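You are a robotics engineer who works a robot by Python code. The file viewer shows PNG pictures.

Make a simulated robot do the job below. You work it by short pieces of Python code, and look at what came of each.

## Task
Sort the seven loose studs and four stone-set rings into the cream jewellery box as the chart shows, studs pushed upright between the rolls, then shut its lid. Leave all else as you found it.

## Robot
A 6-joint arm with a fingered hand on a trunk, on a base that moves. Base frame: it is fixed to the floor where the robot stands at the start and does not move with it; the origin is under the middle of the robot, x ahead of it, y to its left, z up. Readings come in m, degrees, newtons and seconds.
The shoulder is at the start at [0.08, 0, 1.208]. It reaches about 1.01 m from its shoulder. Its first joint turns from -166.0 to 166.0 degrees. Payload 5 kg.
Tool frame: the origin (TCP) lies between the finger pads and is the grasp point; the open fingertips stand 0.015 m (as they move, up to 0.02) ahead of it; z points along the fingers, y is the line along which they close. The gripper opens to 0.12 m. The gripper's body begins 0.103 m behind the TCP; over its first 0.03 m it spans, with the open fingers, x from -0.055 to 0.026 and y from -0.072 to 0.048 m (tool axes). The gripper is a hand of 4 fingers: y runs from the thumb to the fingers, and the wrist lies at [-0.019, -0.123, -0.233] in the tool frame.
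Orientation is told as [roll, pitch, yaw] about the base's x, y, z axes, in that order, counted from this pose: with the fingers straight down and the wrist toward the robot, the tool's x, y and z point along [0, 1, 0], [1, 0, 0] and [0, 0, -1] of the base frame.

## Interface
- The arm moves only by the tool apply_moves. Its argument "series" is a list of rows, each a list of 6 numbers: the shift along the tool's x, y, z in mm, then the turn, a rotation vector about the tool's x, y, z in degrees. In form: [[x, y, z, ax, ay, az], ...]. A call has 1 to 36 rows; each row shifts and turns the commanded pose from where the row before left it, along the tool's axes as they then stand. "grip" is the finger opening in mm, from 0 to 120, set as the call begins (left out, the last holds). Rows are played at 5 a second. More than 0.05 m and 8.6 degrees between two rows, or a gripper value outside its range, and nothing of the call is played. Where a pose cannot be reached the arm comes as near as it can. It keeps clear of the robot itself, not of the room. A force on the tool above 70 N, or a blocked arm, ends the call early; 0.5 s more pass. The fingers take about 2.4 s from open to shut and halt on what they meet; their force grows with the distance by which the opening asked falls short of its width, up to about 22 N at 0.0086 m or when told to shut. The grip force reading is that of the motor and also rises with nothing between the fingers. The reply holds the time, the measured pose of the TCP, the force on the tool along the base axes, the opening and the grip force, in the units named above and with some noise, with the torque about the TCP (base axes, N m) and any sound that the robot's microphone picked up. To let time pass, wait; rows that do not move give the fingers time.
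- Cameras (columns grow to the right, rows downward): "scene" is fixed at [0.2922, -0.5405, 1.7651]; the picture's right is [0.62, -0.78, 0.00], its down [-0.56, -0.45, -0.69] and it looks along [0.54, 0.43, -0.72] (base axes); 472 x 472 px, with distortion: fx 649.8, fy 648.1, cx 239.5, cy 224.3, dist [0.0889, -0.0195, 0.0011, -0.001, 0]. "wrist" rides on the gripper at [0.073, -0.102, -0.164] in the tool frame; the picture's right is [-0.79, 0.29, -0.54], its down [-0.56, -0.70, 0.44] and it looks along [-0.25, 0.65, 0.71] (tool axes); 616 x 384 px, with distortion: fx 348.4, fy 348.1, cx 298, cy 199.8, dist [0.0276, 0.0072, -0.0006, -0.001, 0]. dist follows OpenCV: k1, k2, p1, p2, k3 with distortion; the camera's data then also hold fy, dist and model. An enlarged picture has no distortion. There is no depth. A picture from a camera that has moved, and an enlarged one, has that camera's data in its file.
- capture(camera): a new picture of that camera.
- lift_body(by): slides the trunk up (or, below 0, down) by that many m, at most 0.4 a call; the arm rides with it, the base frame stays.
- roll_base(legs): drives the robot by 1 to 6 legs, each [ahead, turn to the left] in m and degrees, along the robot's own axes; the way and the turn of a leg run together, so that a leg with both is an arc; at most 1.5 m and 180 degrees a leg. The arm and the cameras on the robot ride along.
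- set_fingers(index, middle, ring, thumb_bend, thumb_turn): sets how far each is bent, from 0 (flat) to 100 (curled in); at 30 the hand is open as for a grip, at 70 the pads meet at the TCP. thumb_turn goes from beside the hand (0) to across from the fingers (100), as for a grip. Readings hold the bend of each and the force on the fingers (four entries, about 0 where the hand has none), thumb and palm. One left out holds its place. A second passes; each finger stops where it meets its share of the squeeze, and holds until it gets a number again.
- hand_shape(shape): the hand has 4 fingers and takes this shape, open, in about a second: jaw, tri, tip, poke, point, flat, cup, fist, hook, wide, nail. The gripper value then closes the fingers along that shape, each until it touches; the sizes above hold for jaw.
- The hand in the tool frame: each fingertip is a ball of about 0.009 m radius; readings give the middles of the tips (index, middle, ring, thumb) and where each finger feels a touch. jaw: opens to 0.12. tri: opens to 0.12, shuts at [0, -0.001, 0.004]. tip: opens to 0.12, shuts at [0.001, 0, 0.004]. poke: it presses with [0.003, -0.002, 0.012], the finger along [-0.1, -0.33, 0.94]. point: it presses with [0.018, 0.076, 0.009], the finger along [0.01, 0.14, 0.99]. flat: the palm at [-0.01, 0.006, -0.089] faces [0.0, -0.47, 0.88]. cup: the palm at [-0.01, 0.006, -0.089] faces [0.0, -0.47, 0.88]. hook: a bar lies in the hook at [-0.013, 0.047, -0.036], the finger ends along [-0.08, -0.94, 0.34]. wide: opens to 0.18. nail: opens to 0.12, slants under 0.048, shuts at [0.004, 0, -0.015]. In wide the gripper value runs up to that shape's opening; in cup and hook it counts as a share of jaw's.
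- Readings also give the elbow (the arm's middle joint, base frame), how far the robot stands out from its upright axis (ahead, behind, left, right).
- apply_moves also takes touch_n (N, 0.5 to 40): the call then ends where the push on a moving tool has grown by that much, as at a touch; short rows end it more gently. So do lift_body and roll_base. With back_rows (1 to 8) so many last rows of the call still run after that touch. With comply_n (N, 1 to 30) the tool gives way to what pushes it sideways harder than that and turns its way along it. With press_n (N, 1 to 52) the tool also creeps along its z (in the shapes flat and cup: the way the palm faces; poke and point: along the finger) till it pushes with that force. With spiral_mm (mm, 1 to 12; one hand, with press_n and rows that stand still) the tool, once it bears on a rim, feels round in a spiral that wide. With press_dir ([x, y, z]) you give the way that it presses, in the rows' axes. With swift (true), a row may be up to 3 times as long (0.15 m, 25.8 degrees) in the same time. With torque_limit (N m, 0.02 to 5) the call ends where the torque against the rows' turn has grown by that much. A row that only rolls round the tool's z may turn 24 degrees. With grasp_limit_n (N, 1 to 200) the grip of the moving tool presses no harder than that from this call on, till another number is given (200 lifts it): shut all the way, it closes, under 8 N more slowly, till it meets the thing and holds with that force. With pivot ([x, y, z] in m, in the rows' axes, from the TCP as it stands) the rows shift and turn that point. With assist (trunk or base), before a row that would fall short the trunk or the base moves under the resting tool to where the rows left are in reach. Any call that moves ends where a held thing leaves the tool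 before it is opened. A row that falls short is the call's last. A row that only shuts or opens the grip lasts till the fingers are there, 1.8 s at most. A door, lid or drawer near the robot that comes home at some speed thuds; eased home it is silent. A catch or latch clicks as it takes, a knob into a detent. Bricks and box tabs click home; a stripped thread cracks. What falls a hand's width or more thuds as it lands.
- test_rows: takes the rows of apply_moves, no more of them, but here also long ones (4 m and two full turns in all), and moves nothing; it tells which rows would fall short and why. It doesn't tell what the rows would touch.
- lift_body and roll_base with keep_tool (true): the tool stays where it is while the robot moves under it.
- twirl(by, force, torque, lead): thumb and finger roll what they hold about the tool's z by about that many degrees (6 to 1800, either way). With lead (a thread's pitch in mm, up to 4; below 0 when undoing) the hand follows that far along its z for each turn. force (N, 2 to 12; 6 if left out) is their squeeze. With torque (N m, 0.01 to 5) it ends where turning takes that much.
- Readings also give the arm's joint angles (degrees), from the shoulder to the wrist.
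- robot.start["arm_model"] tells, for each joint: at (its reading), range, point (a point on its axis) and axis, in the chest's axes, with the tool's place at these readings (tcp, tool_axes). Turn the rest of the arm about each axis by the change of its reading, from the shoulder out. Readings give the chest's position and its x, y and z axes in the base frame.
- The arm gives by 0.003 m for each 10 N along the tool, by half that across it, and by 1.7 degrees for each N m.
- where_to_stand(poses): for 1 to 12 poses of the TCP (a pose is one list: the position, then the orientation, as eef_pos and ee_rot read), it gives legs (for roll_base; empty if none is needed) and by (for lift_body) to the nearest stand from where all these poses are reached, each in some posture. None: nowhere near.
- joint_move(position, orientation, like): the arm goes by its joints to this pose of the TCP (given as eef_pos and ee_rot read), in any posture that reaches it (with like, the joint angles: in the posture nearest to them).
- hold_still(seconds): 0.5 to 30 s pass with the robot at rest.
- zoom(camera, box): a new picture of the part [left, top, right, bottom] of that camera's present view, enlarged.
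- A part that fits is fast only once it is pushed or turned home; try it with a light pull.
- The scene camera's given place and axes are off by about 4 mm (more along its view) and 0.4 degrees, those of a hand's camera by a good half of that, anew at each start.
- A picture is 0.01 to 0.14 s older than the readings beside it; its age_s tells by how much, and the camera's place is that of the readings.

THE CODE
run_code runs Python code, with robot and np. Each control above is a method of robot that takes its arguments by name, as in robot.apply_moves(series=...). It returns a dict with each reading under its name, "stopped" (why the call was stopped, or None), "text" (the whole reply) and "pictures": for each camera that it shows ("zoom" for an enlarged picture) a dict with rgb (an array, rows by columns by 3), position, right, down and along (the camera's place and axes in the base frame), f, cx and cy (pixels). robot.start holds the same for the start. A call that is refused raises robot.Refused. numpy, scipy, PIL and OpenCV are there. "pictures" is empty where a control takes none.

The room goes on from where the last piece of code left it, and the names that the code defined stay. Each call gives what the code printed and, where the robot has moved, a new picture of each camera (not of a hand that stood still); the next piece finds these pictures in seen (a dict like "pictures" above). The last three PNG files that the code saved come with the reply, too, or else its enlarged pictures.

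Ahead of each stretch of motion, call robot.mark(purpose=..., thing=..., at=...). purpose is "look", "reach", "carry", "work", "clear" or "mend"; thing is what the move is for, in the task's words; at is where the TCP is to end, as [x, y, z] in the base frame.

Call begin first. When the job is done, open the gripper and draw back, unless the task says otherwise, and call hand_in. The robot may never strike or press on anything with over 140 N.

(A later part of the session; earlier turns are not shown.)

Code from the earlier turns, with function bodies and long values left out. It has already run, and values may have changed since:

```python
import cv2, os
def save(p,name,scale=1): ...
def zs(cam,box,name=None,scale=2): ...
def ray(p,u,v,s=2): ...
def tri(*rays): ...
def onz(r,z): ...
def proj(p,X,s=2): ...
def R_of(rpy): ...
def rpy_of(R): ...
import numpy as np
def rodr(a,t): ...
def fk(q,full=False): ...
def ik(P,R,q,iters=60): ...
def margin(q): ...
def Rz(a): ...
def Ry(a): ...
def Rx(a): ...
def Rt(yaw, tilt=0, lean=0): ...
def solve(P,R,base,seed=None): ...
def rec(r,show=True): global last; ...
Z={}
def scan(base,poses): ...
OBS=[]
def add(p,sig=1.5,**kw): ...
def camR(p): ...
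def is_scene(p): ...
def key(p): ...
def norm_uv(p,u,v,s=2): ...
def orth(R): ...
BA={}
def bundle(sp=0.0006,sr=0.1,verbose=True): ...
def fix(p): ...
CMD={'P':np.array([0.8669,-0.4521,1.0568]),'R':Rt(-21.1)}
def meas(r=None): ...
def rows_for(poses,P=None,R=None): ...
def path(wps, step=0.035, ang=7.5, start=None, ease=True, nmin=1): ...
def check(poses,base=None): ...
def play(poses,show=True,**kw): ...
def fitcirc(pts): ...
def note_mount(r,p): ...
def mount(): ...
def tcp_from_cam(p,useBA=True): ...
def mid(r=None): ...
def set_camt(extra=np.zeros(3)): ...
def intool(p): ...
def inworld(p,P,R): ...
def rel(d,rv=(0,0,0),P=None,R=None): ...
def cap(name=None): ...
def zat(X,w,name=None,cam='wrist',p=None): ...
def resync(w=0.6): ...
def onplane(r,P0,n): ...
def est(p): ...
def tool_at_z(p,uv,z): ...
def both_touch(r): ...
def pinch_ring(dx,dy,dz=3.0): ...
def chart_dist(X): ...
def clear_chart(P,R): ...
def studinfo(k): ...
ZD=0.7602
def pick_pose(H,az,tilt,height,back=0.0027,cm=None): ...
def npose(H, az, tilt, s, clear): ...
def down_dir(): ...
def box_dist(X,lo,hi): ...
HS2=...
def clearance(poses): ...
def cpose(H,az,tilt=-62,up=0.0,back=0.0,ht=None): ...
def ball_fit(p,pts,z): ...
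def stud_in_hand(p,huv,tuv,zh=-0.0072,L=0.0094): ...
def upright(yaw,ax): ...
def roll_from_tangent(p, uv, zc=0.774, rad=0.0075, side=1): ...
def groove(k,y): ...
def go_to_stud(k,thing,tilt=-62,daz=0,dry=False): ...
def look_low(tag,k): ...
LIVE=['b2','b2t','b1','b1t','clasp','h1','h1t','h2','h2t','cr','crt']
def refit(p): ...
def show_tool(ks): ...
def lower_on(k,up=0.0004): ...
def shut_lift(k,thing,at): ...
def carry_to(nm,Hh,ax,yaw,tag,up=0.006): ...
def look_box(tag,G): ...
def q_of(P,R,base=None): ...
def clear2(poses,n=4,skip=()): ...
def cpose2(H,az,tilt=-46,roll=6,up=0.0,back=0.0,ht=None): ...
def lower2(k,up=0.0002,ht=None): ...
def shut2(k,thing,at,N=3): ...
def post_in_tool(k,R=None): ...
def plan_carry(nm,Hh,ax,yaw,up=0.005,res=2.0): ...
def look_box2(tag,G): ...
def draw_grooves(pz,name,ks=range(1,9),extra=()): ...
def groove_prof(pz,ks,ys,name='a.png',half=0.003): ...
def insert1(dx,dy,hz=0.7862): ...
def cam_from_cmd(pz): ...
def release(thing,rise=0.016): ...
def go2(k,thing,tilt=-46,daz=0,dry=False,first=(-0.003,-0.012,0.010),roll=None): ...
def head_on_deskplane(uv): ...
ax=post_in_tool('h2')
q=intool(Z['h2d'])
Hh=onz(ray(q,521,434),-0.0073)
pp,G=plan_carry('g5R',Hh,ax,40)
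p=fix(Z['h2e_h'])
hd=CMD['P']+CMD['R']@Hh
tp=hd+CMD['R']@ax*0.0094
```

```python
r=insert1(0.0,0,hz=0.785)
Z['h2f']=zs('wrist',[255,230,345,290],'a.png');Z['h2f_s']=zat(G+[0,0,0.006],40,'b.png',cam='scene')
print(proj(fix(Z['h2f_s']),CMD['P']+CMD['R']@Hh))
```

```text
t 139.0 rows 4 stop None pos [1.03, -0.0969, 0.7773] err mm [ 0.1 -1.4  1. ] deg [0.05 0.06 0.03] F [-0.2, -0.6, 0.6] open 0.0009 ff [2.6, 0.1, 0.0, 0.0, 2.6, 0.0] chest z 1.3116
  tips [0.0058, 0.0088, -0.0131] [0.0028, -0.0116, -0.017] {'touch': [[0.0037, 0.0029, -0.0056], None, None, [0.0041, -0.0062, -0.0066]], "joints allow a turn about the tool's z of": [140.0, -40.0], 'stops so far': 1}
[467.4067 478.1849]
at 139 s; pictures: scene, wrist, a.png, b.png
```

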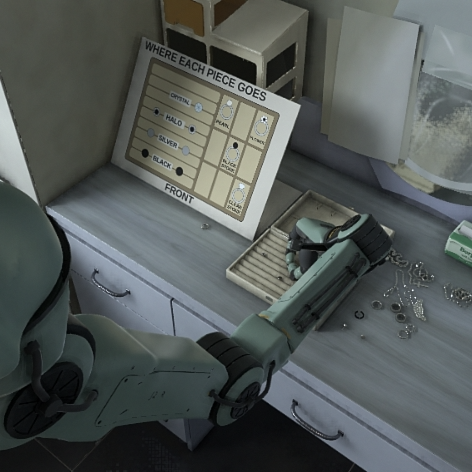

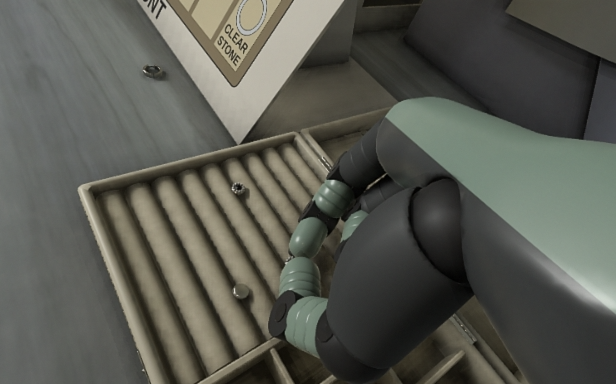

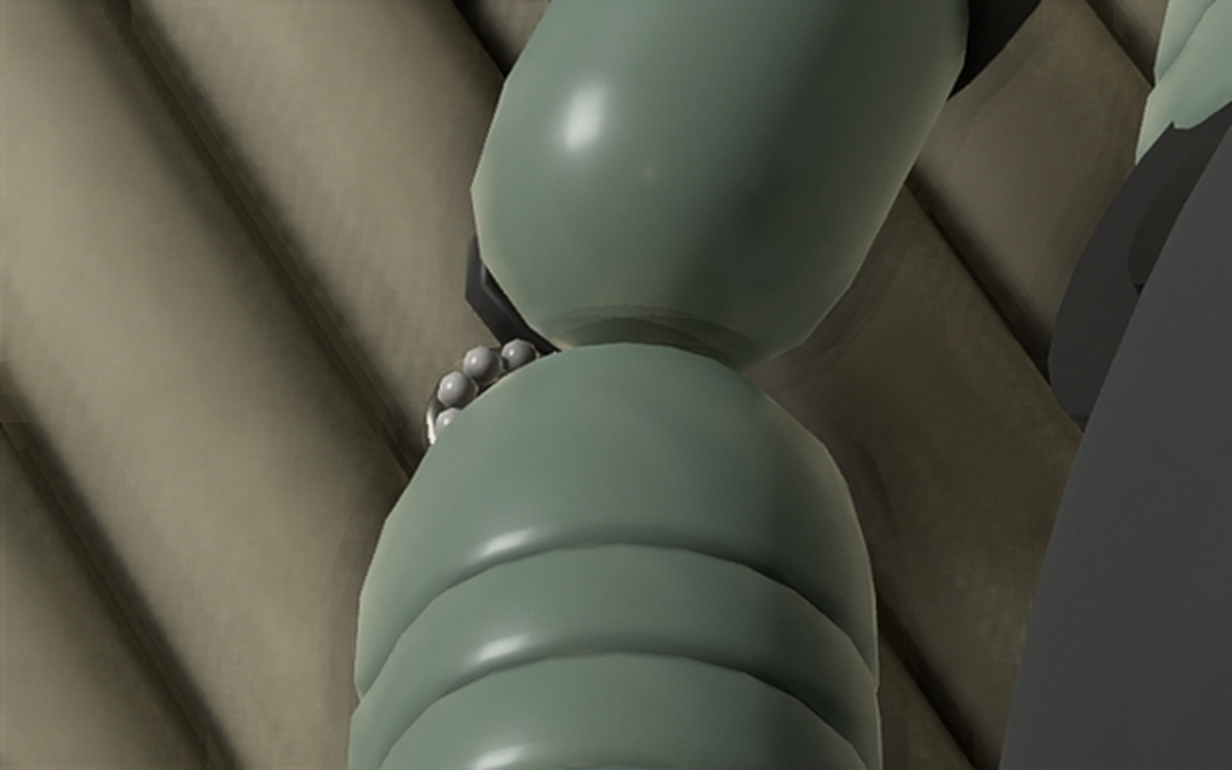

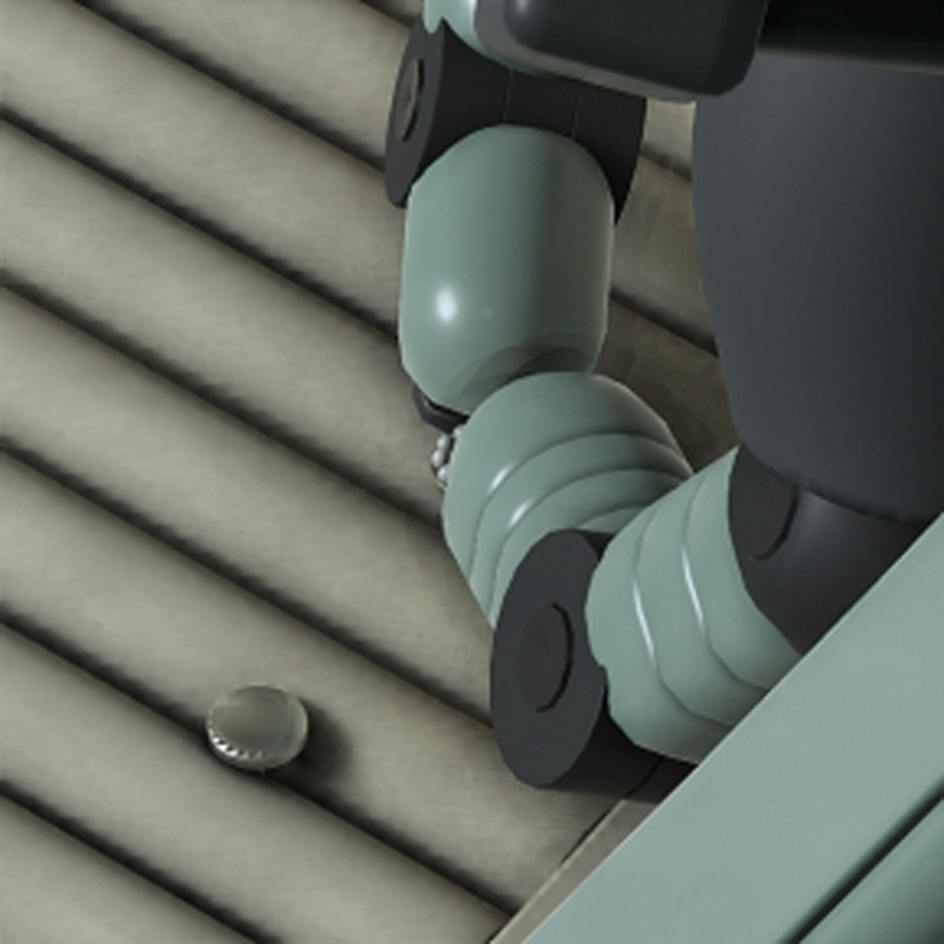

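```python
def blob_track(pz_old,uv_old,pz_new,uv_guess,half=45,search=40):
    # find the same patch in a new zoom of the same scale (2x pixel coords)
    a=cv2.resize(np.ascontiguousarray(pz_old['rgb']),None,fx=2,fy=2,interpolation=cv2.INTER_CUBIC).astype(np.float32).mean(2)
    b=cv2.resize(np.ascontiguousarray(pz_new['rgb']),None,fx=2,fy=2,interpolation=cv2.INTER_CUBIC).astype(np.float32).mean(2)
    u,v=map(int,uv_old);t=a[v-half:v+half,u-half:u+half];gu,gv=map(int,uv_guess)
    s=b[max(gv-half-search,0):gv+half+search,max(gu-half-search,0):gu+half+search]
    m=cv2.matchTemplate(s,t,cv2.TM_CCOEFF_NORMED);j,i=np.unravel_index(m.argmax(),m.shape)
    return (max(gu-half-search,0)+i+half,max(gv-half-search,0)+j+half),round(float(m.max()),2)
Z['h2f_g']=zs('wrist',[100,230,290,350],'a.png');Z['h2f_h']=zs('wrist',[195,130,315,210],'b.png')
u1=blob_track(Z['h2e_g'],(907,430),Z['h2f_g'],proj(fix(Z['h2f_g']),BA['X']['S3R']),60)
u2=blob_track(Z['h2e_h'],(457,633),Z['h2f_h'],proj(fix(Z['h2f_h']),BA['X']['H5L']),70);print(u1,u2)
add(Z['h2f_g'],sig=2,S3R=u1[0]);add(Z['h2f_h'],sig=2.5,H5L=u2[0])
refit(Z['h2f'])
hd=CMD['P']+CMD['R']@Hh;tp=hd+CMD['R']@ax*0.0094
print('head',hd,'tip',tp,'slit',groove(5,hd[1]),'scene head',proj(fix(Z['h2f_s']),hd))
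```

```text
((np.int64(904), np.int64(393)), 0.96) ((np.int64(454), np.int64(564)), 0.96)
['rms 0.5208537904296171']
pose [ 1.0307 -0.096   0.7771] [20.1 -0.2 39.8] noise [ 0.37 -0.   -0.03  0.01  0.02 -0.01]
head [ 1.0283 -0.0946  0.7859] tip [ 1.0285 -0.0948  0.7765] slit 1.027813094742489 scene head [479.2443 469.3573]
at 139 s; pictures: a.png, b.png
```

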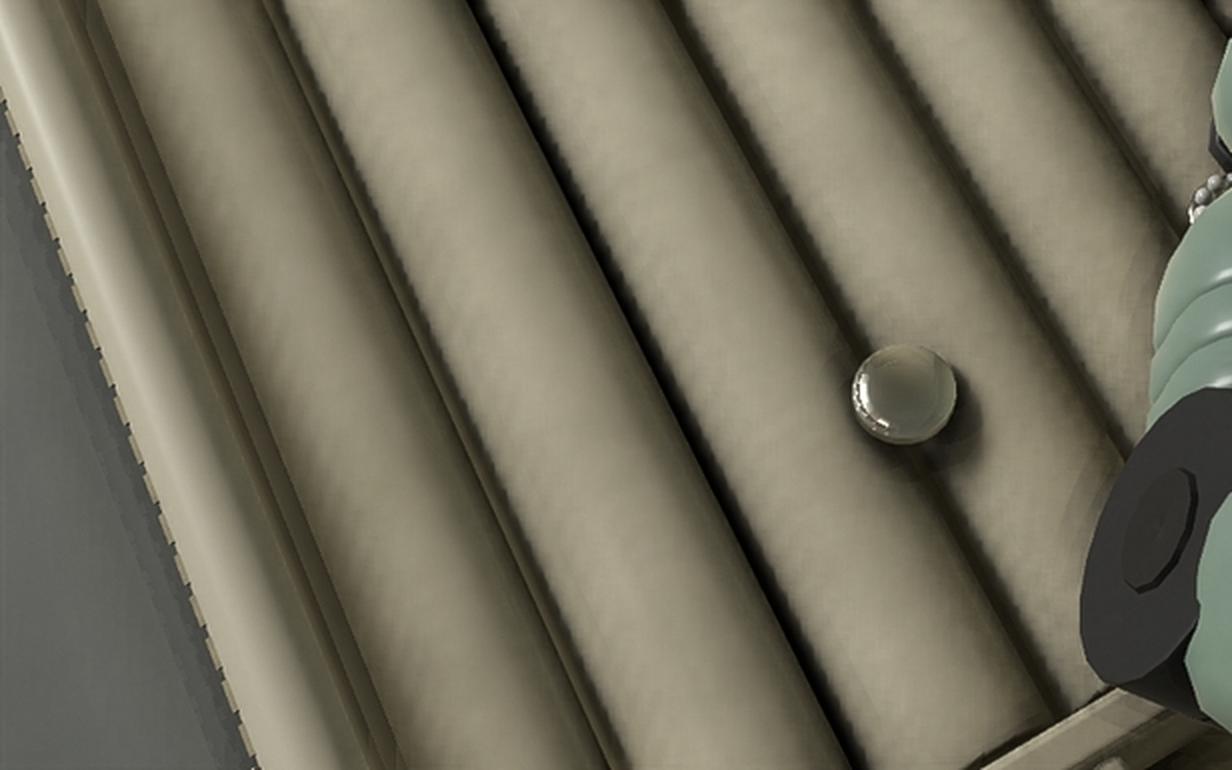

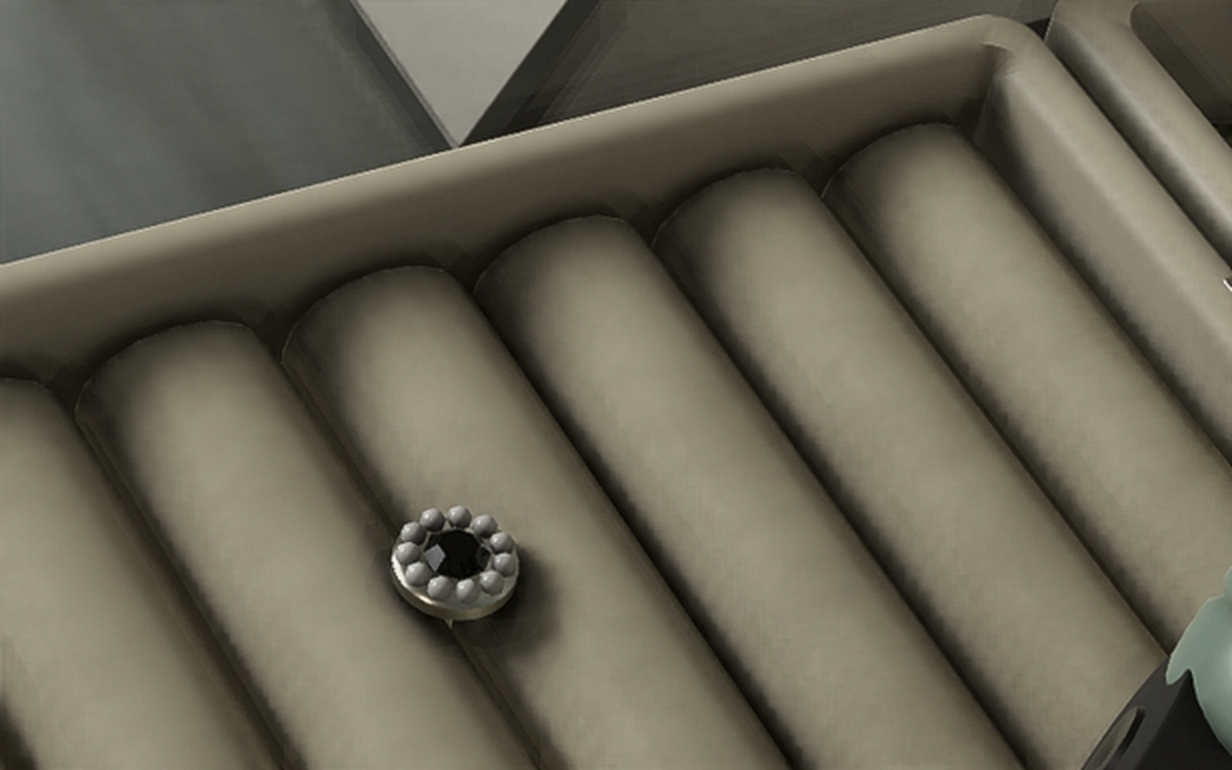

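```python
def push_in(dx,tag,dz=0.0024,N=2.0):
    P,R=CMD['P'].copy(),CMD['R'].copy()
    r=play([(P+[dx,0,-dz*0.3],R),(P+[dx,0,-dz*0.75],R),(P+[dx,0,-dz],R),(P+[dx,0,-dz],R)],press_n=N,press_dir=down_dir());cap()
    Z[tag]=zs('wrist',[255,230,345,290],'a.png');Z[tag+'_s']=zat(G+[0,0,0.006],40,'b.png',cam='scene')
    return r
r=push_in(-0.0008,'h2g')
```

```text
t 140.2 rows 4 stop None pos [1.0295, -0.0951, 0.7747] err mm [-0.4  0.9 -0. ] deg [-0.08 -0.11  0.04] F [-0.1, 0.3, 2.5] open 0.001 ff [5.8, 0.0, 0.0, 0.1, 3.8, 0.0] chest z 1.3117
  tips [0.0058, 0.0088, -0.0131] [0.0028, -0.0116, -0.017] {'touch': [[0.0015, 0.0027, -0.0065], None, None, [0.0035, -0.0062, -0.0068]], "joints allow a turn about the tool's z of": [140.0, -40.0], 'stops so far': 1}
at 140 s; pictures: scene, wrist, a.png, b.png
```

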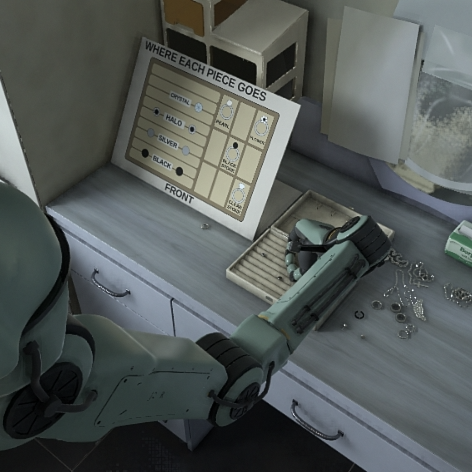

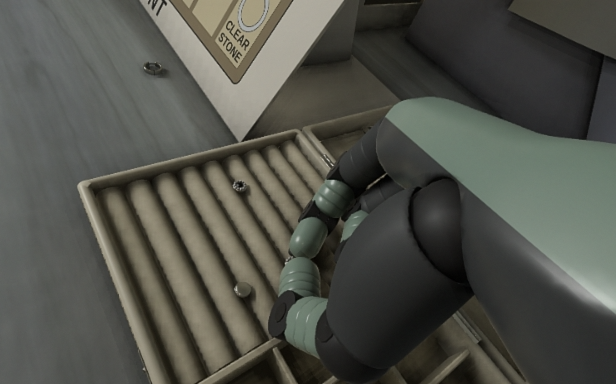

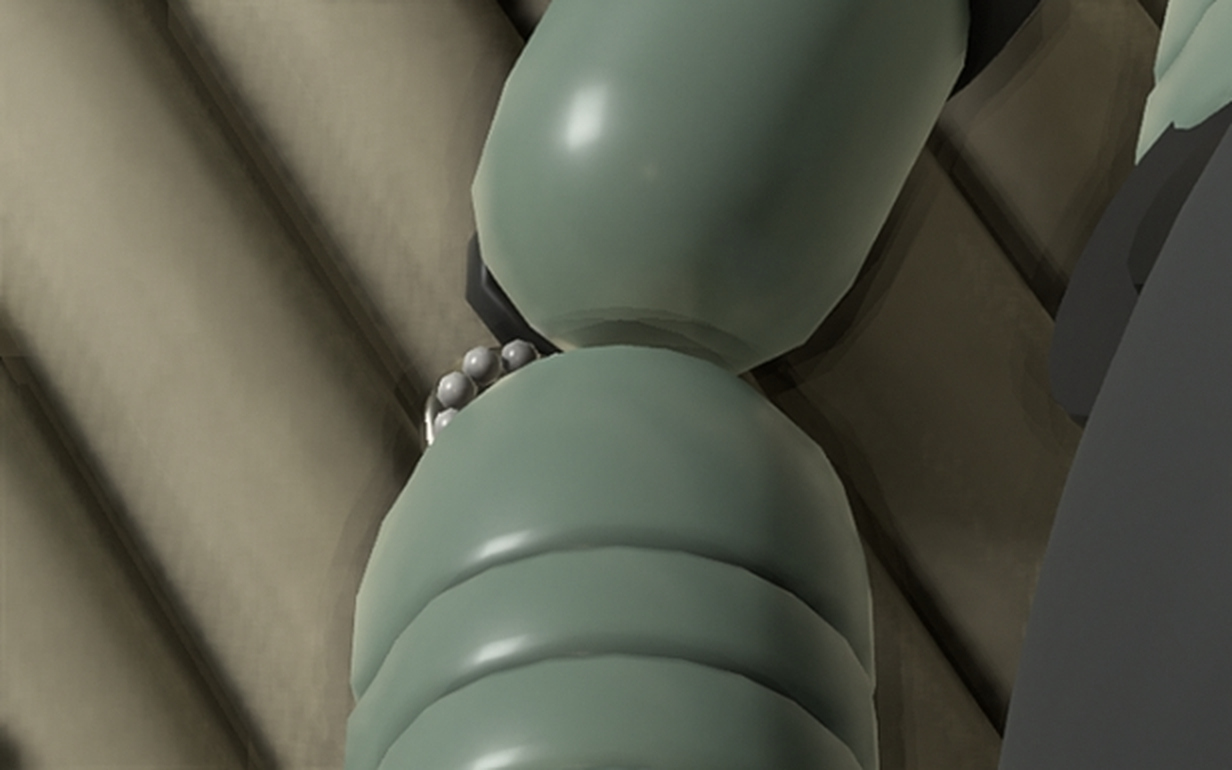

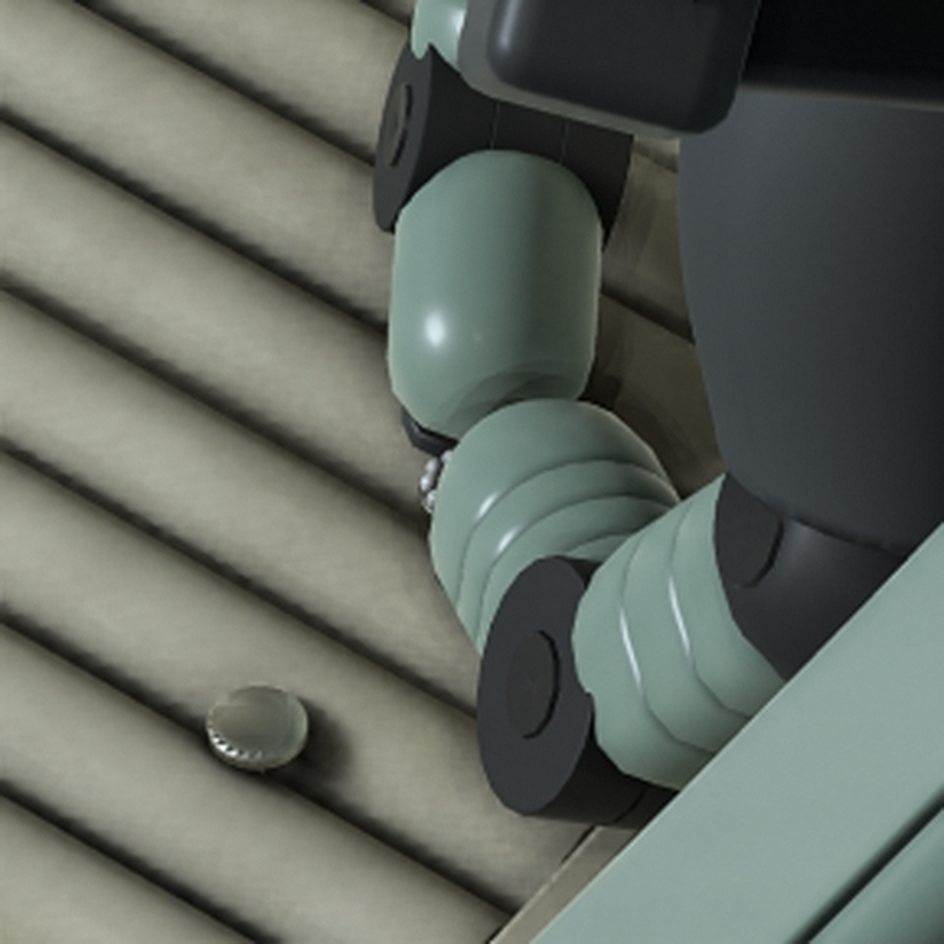

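```python
r=release('halo stud',rise=0.014)
Z['h2h_s']=zat(G+[0,0,0.006],40,'b.png',cam='scene');print(proj(fix(Z['h2h_s']),G+[0,0,0.0008]))
Z['h2h']=zs('wrist',[235,240,325,300],'a.png')
go2('S1','silver stud',dry=True)
P,R=cpose2(*studinfo('S1'),-46,4.5);print(clear2([(P,R)],6),P+R@np.array(HS2['cam'][0]))
def near(P,R,X):
    return sorted([(round(float(np.linalg.norm(P+R@np.array(c)-X)-rad)*1e3,1),k) for k,(c,rad) in HS2.items()])[:3]
print('cr',near(P,R,BA['X']['cr']),'crt',near(P,R,BA['X']['crt']),'hoop',near(P,R,BA['X']['hoop']))
```

```text
t 142.8 rows 7 stop None pos [1.029, -0.0967, 0.788] err mm [-0.5 -1.7 -0.7] deg [-0.13  0.01  0.03] F [-0.5, 0.4, 0.3] open 0.0094 ff [0.0, 0.1, 0.0, 0.0, 0.0, 0.0] chest z 1.3116
  tips [0.0045, 0.0139, -0.0141] [0.0033, -0.0146, -0.0161] {"joints allow a turn about the tool's z of": [140.0, -40.0], 'stops so far': 1}
[469.6985 506.5898]
[ 0.9888 -0.2881  0.7644] 23.877273269758422 13 ('margin 17, max step 11', array([   7.,   26.,   66.,   59.,  -98., -149.])) [('tb/desk', 7.9), ('tb-tip/desk', 8.5), ('ib/desk', 8.5), ('tip/desk', 9.6), ('ib-idip/desk', 11.1)]
[('tb/desk', 0.9), ('tb-tip/desk', 1.5), ('ib/desk', 1.5), ('tip/desk', 2.6), ('ib-idip/desk', 4.1), ('idip/desk', 9.5)] [ 0.8743 -0.4575  0.8186]
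cr [(19.5, 'ib'), (24.1, 'idip'), (32.0, 'mpip')] crt [(19.4, 'ib'), (21.2, 'idip'), (31.9, 'mpip')] hoop [(47.0, 'ib'), (55.1, 'tb'), (58.3, 'idip')]
at 143 s; pictures: scene, wrist, b.png, a.png
```

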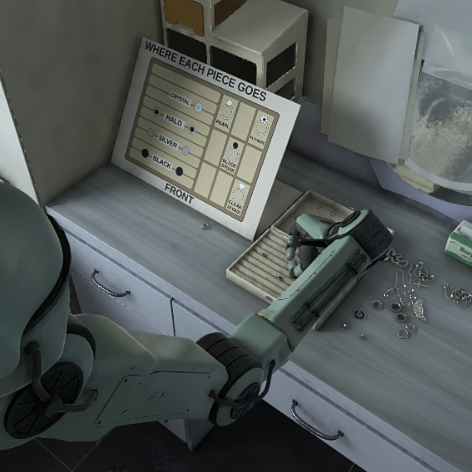

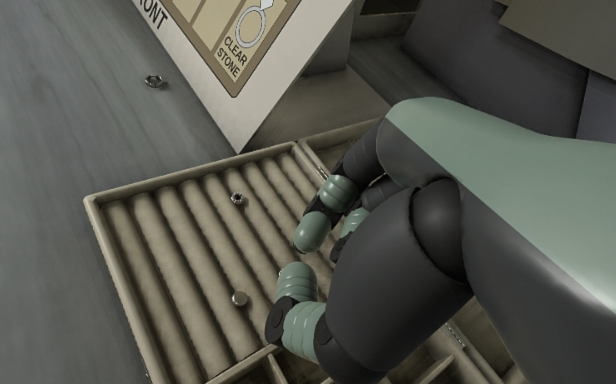

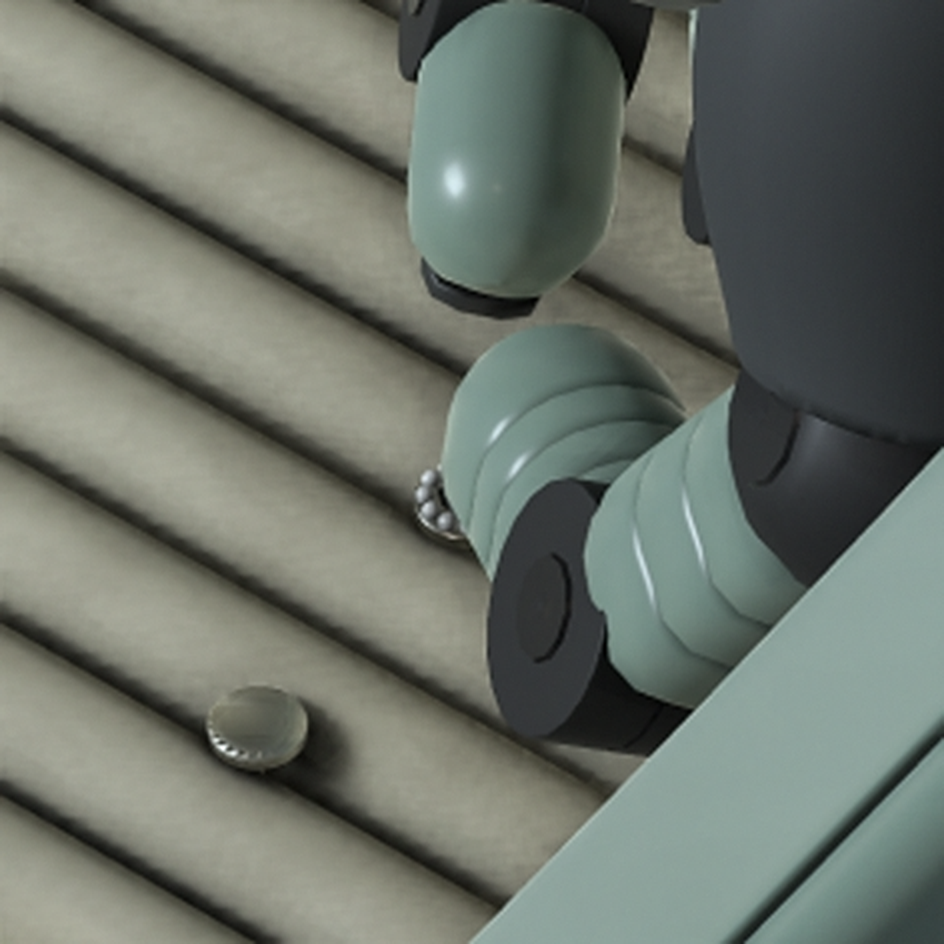

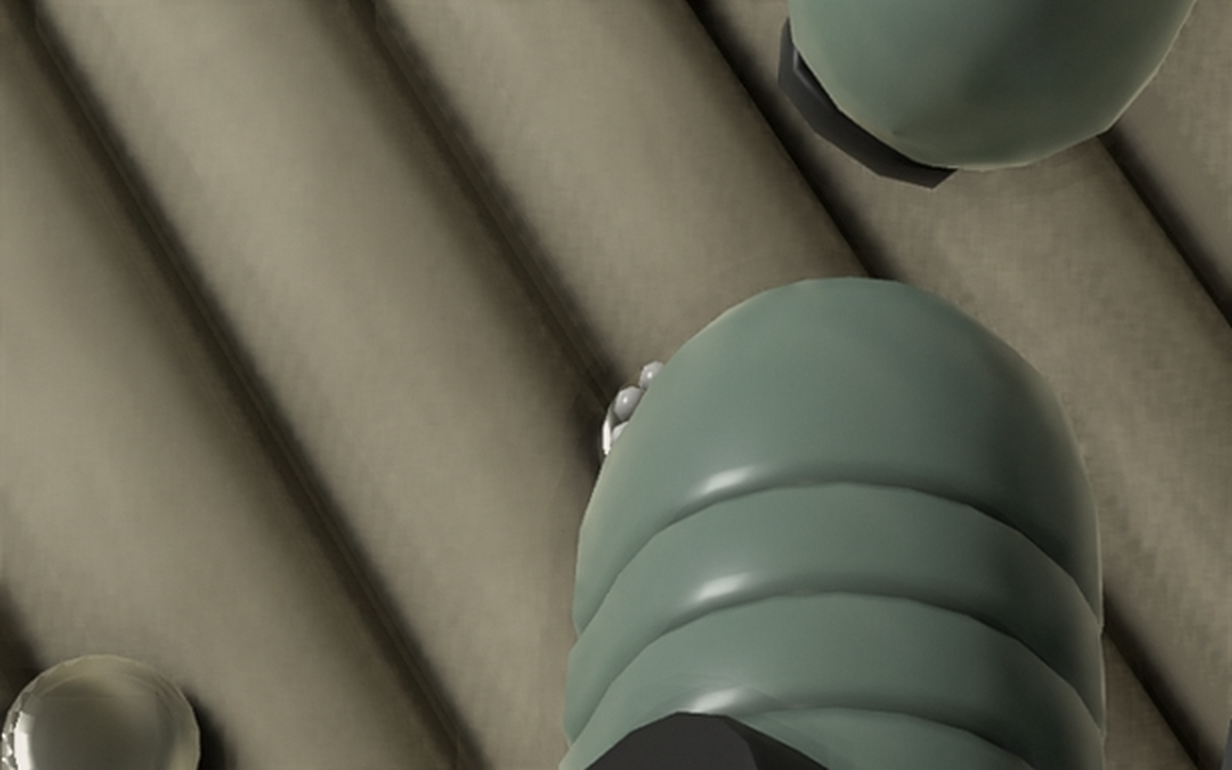

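```python
LIVE[:]=['B2','B2t','b1','b1t','clasp','cr','crt','S1','S1t','hoop','plate','beaded','wingtip','S3R','H5L']
go2('S1','silver stud')
Z['S1a_3']=zs('wrist',[230,0,440,130],'c.png')
p=fix(Z['S1a_3']);print({f:np.round(proj(p,BA['X'][f])) for f in ['b1','b1t','clasp','B2','B2t','S3R','H5L','divfront','x21','x22','div2']})
```

```text
[ 0.9888 -0.2881  0.7644] 23.877273269758422 13 ('margin 17, max step 11', array([   7.,   26.,   66.,   59.,  -98., -149.])) [('tb/desk', 7.9), ('tb-tip/desk', 8.5), ('ib/desk', 8.5), ('tip/desk', 9.6), ('ib-idip/desk', 11.1)]
t 146.0 rows 13 stop None pos [0.9967, -0.2853, 0.7669] err mm [ 0.2 -1.2 -2.6] deg [-0.01 -0.18  0.2 ] F [0.6, 0.5, 0.1] open 0.0109 ff [0.0, 0.0, 0.0, 0.0, 0.1, 0.1] chest z 1.3116
  tips [0.0046, 0.0154, -0.0142] [0.0038, -0.0153, -0.0163] {"joints allow a turn about the tool's z of": [120.0, -30.0], 'stops so far': 1}
S1a {'S1': (391, 382), 'S1t': (352, 483), 'hoop': (583, 716)}
S1a_1 {'b1': (615, 6), 'clasp': (764, 54), 'cr': (514, 614), 'crt': (486, 546), 'S1': (424, 769), 'S3R': (791, 303), 'H5L': (822, 342)}
S1a_2 {'S1': (938, 4), 'S1t': (919, 52), 'hoop': (1030, 165), 'plate': (1024, 536)}
{'b1': array([527., 649.]), 'b1t': array([495., 583.]), 'clasp': array([698., 704.]), 'B2': array([607., 386.]), 'B2t': array([615., 421.]), 'S3R': array([729., 990.]), 'H5L': array([ 765., 1035.]), 'divfront': array([718., 775.]), 'x21': array([ 689., 1106.]), 'x22': array([ 665., 1177.]), 'div2': array([ 710., 1049.])}
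at 146 s; pictures: scene, wrist, a.png, b.png, c.png
```

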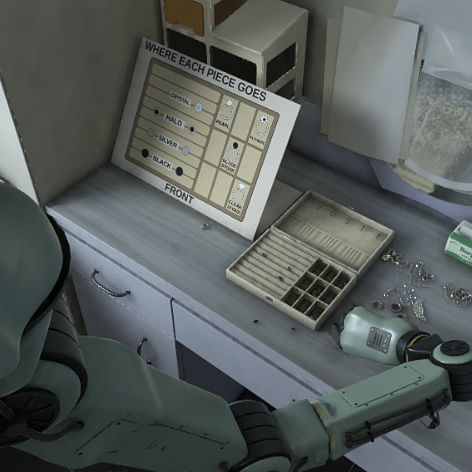

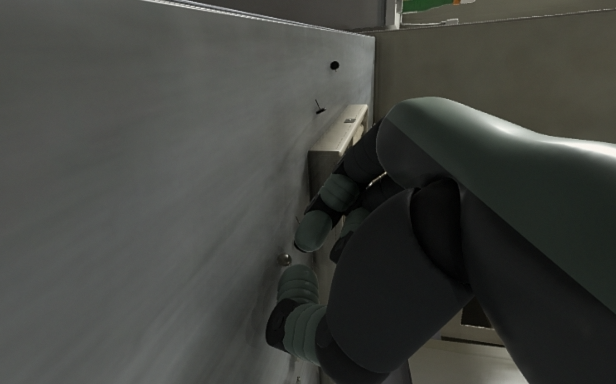

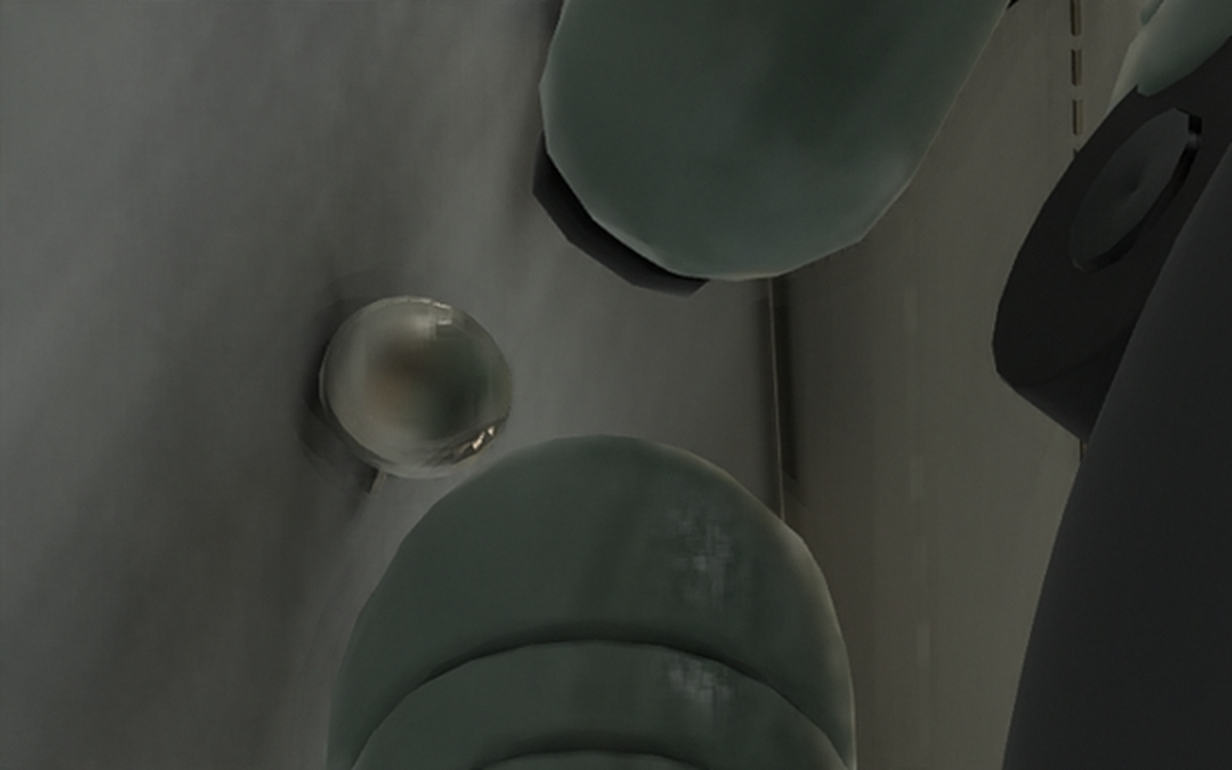

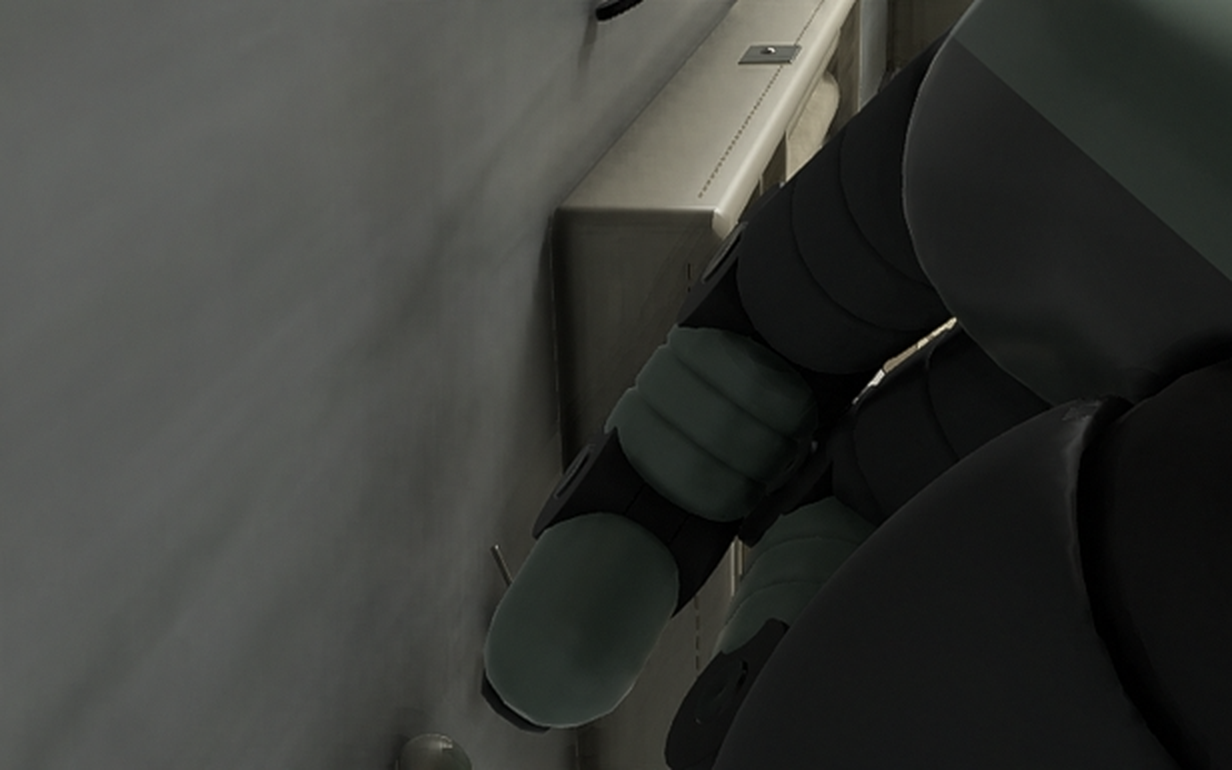

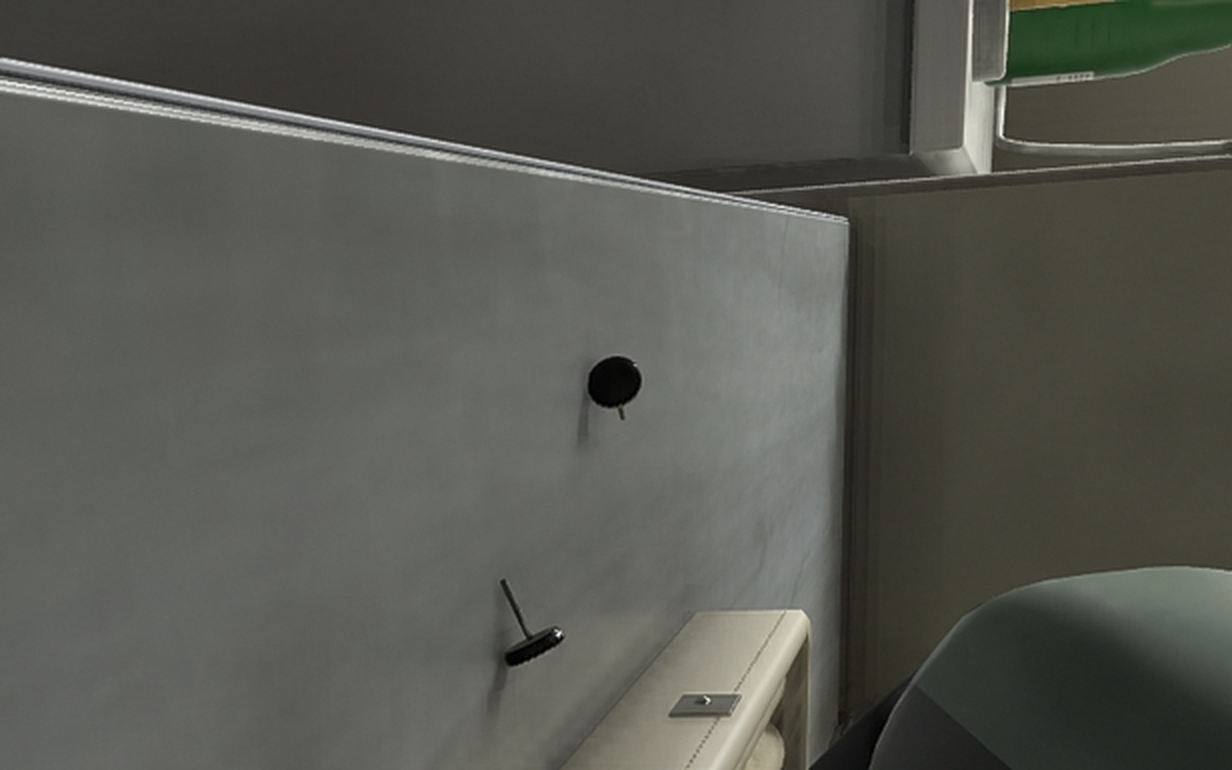

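```python
add(Z['S1a'],sig=3,S1=(415,386),S1t=(375,487))
add(Z['S1a_1'],sig=2,crt=(495,548),clasp=(769,50))
add(Z['S1a_3'],sig=2,b1=(535,646),b1t=(504,582),B2=(614,382),B2t=(622,417),clasp=(705,700))
refit(Z['S1a']);show_tool(['S1']);print(studinfo('S1'))
p=fix(Z['S1a']);print('expected width px',0.0084/((BA['X']['S1']-p['position'])@p['along'])*p['f']*2)
HT2=np.array([0.0049,-0.0007,-0.0074])
tg=BA['X']['S1']-CMD['R']@HT2;print('move',(tg-CMD['P'])*1e3,'rpy',rpy_of(CMD['R']))
```

```text
['rms 0.5185057743143555']
pose [ 0.9978 -0.2854  0.7686] [-46.1  -4.1 112.4] noise [-0.74 -0.25  0.45 -0.08 -0.06  0.05]
S1 [ 0.9889 -0.2881  0.7644] [ 0.0095  0.0006 -0.0038]
index ball height 0.01627012180374554
(array([ 0.9889, -0.2881,  0.7644]), np.float64(23.733271032562026))
expected width px 191.56724474395733
move [-1.163   1.3273 -5.7323] rpy [-46.1117  -4.0924 112.3895]
at 146 s; pictures: none, as the robot has not moved
```

```python
r=lower2('S1',up=-0.0002)
Z['S1b_3']=zs('wrist',[230,0,440,130],'c.png');Z['S1b_1']=zs('wrist',[200,110,440,260],'b.png')
def track_add(old,new,feats,half=30,search=25):
    o={}
    for f in feats:
        uv=[ob[2] for ob in OBS if ob[0]==f and ob[1] is Z[old]]
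        if not uv: continue
        g=proj(fix(Z[new]),BA['X'][f])
        try: u,sc=blob_track(Z[old],uv[0],Z[new],g,half,search)
        except Exception as e: print(f,'fail');continue
        o[f]=(int(u[0]),int(u[1]),sc)
        if sc>0.85: add(Z[new],sig=2,**{f:(u[0]+uv[0][0]-int(uv[0][0]),u[1]+uv[0][1]-int(uv[0][1]))})
    print(new,o)
track_add('S1a_3','S1b_3',['b1','B2','clasp'],half=36);track_add('S1a_3','S1b_3',['b1t'],half=15);track_add('S1a_1','S1b_1',['crt'],half=12)
```

```text
t 146.9 rows 4 stop None pos [0.9959, -0.2842, 0.7642] err mm [-0.8 -0.1  1.5] deg [-0.04  0.11  0.02] F [0.9, -0.9, 0.0] open 0.0109 ff [0.0, 0.1, 0.0, 0.0, 0.0, 0.0] chest z 1.3116
  tips [0.0046, 0.0154, -0.0142] [0.0038, -0.0153, -0.0163] {"joints allow a turn about the tool's z of": [120.0, -30.0], 'stops so far': 1}
aim px [533.6241 437.5815]
S1b_3 {'b1': (572, 647, 0.98), 'B2': (645, 381, 0.99), 'clasp': (735, 701, 0.96)}
S1b_3 {'b1t': (540, 583, 0.97)}
S1b_1 {'crt': (551, 562, 0.45)}
at 147 s; pictures: scene, wrist, a.png, c.png, b.png
```

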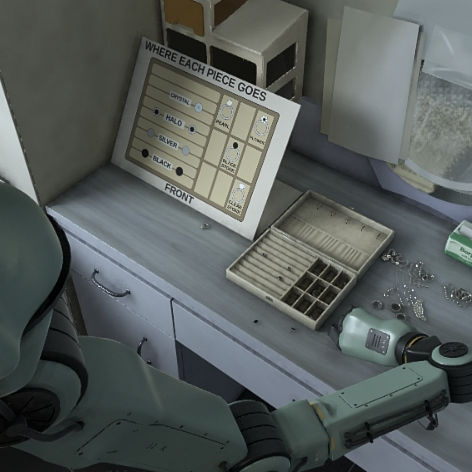

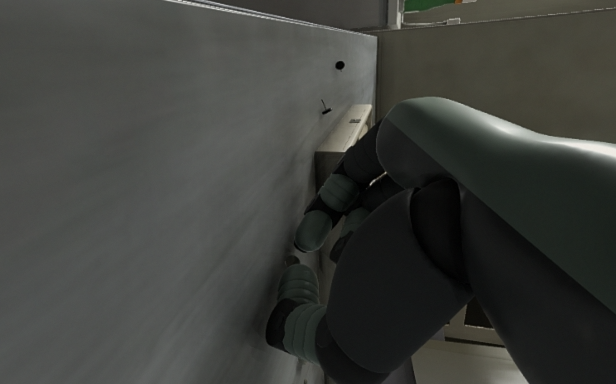

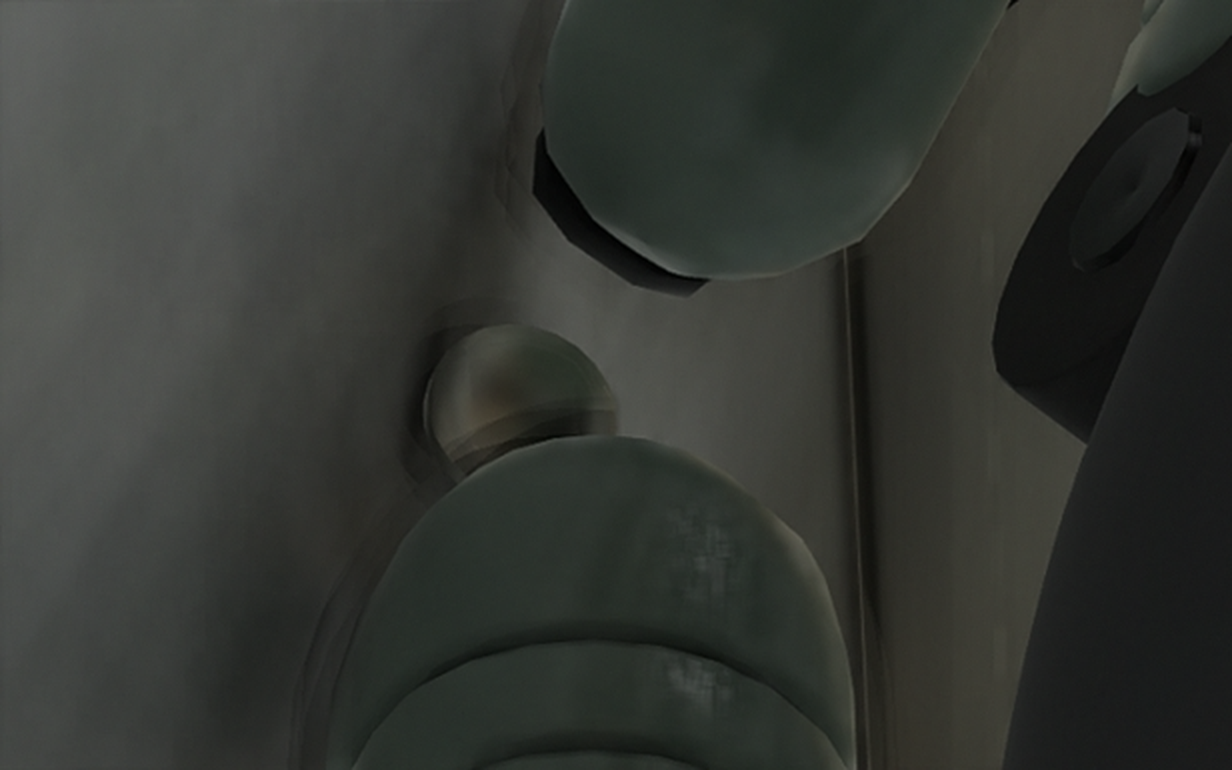

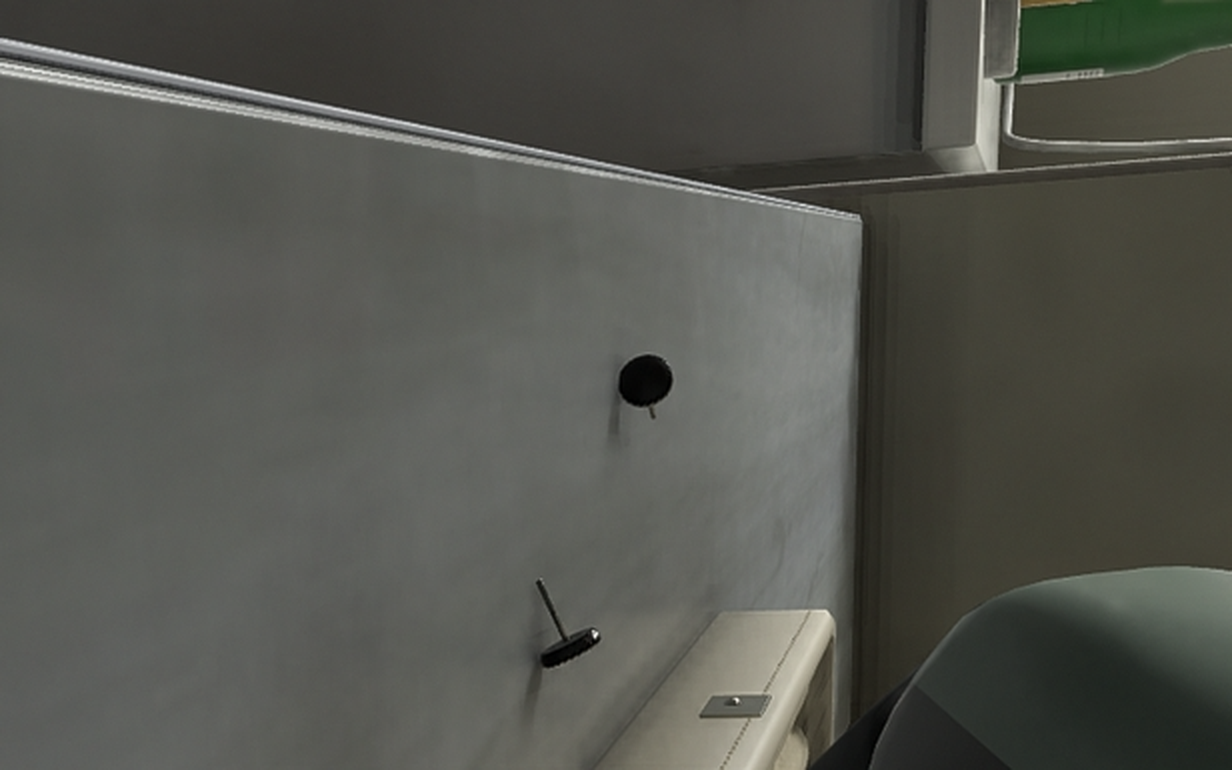

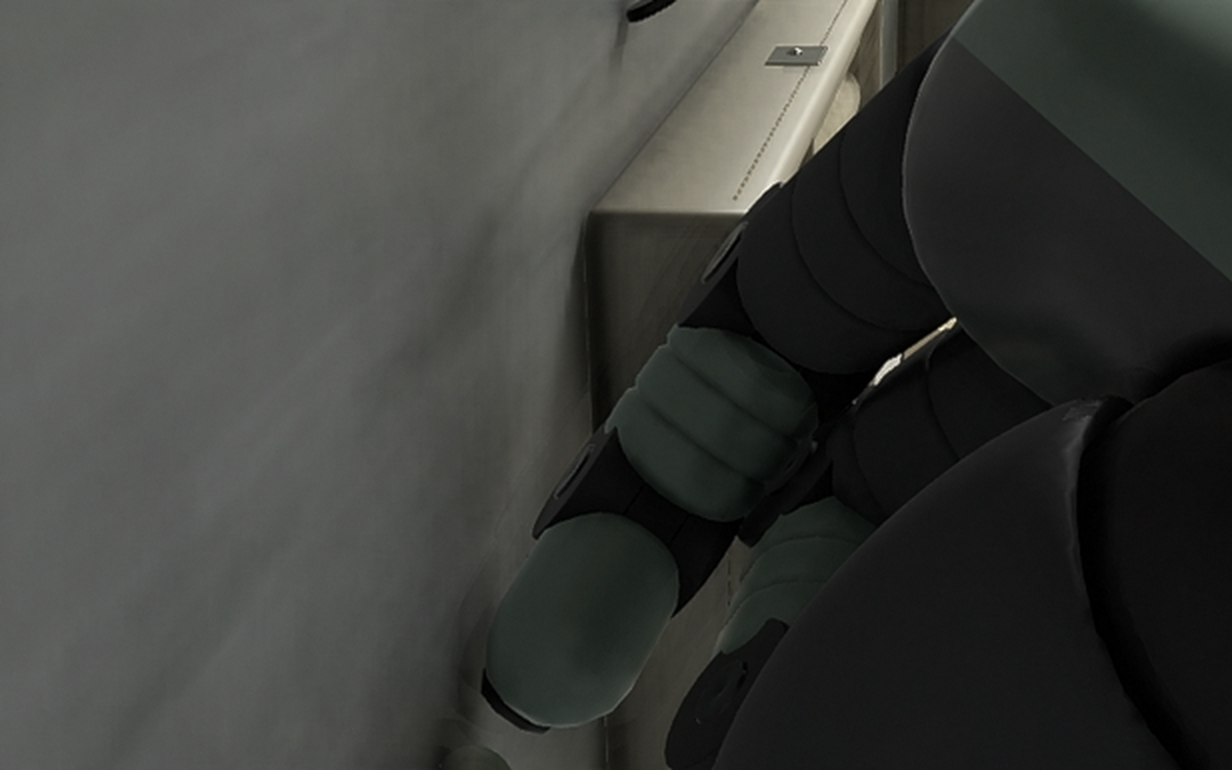

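```python
add(Z['S1b'],sig=3,S1=(521,415))
refit(Z['S1b']);show_tool(['S1'])
q=intool(Z['S1b'])
for z in (-0.006,-0.007,-0.008): print(z,onz(ray(q,521,415),z))
print('nail corner height',(CMD['P']+CMD['R']@[0.009,-0.010,-0.0065])[2]-ZD)
tg=BA['X']['S1']-CMD['R']@[0.0048,-0.0008,-0.007];print('move',(tg-CMD['P'])*1e3)
```

```text
['rms 0.5163089317499966']
pose [ 0.9974 -0.2844  0.7636] [-46.1  -4.1 112.3] noise [ 0.02  0.81 -0.06 -0.1   0.03  0.04]
S1 [ 0.9888 -0.2882  0.7644] [ 0.0058 -0.0001 -0.0073]
index ball height 0.011222871575680915
-0.006 [ 0.0052  0.0007 -0.006 ]
-0.007 [ 0.0057  0.0001 -0.007 ]
-0.008 [ 0.0061 -0.0005 -0.008 ]
nail corner height 0.0006793140393798192
move [-1.1415  0.2832 -0.4501]
at 147 s; pictures: none, as the robot has not moved
```

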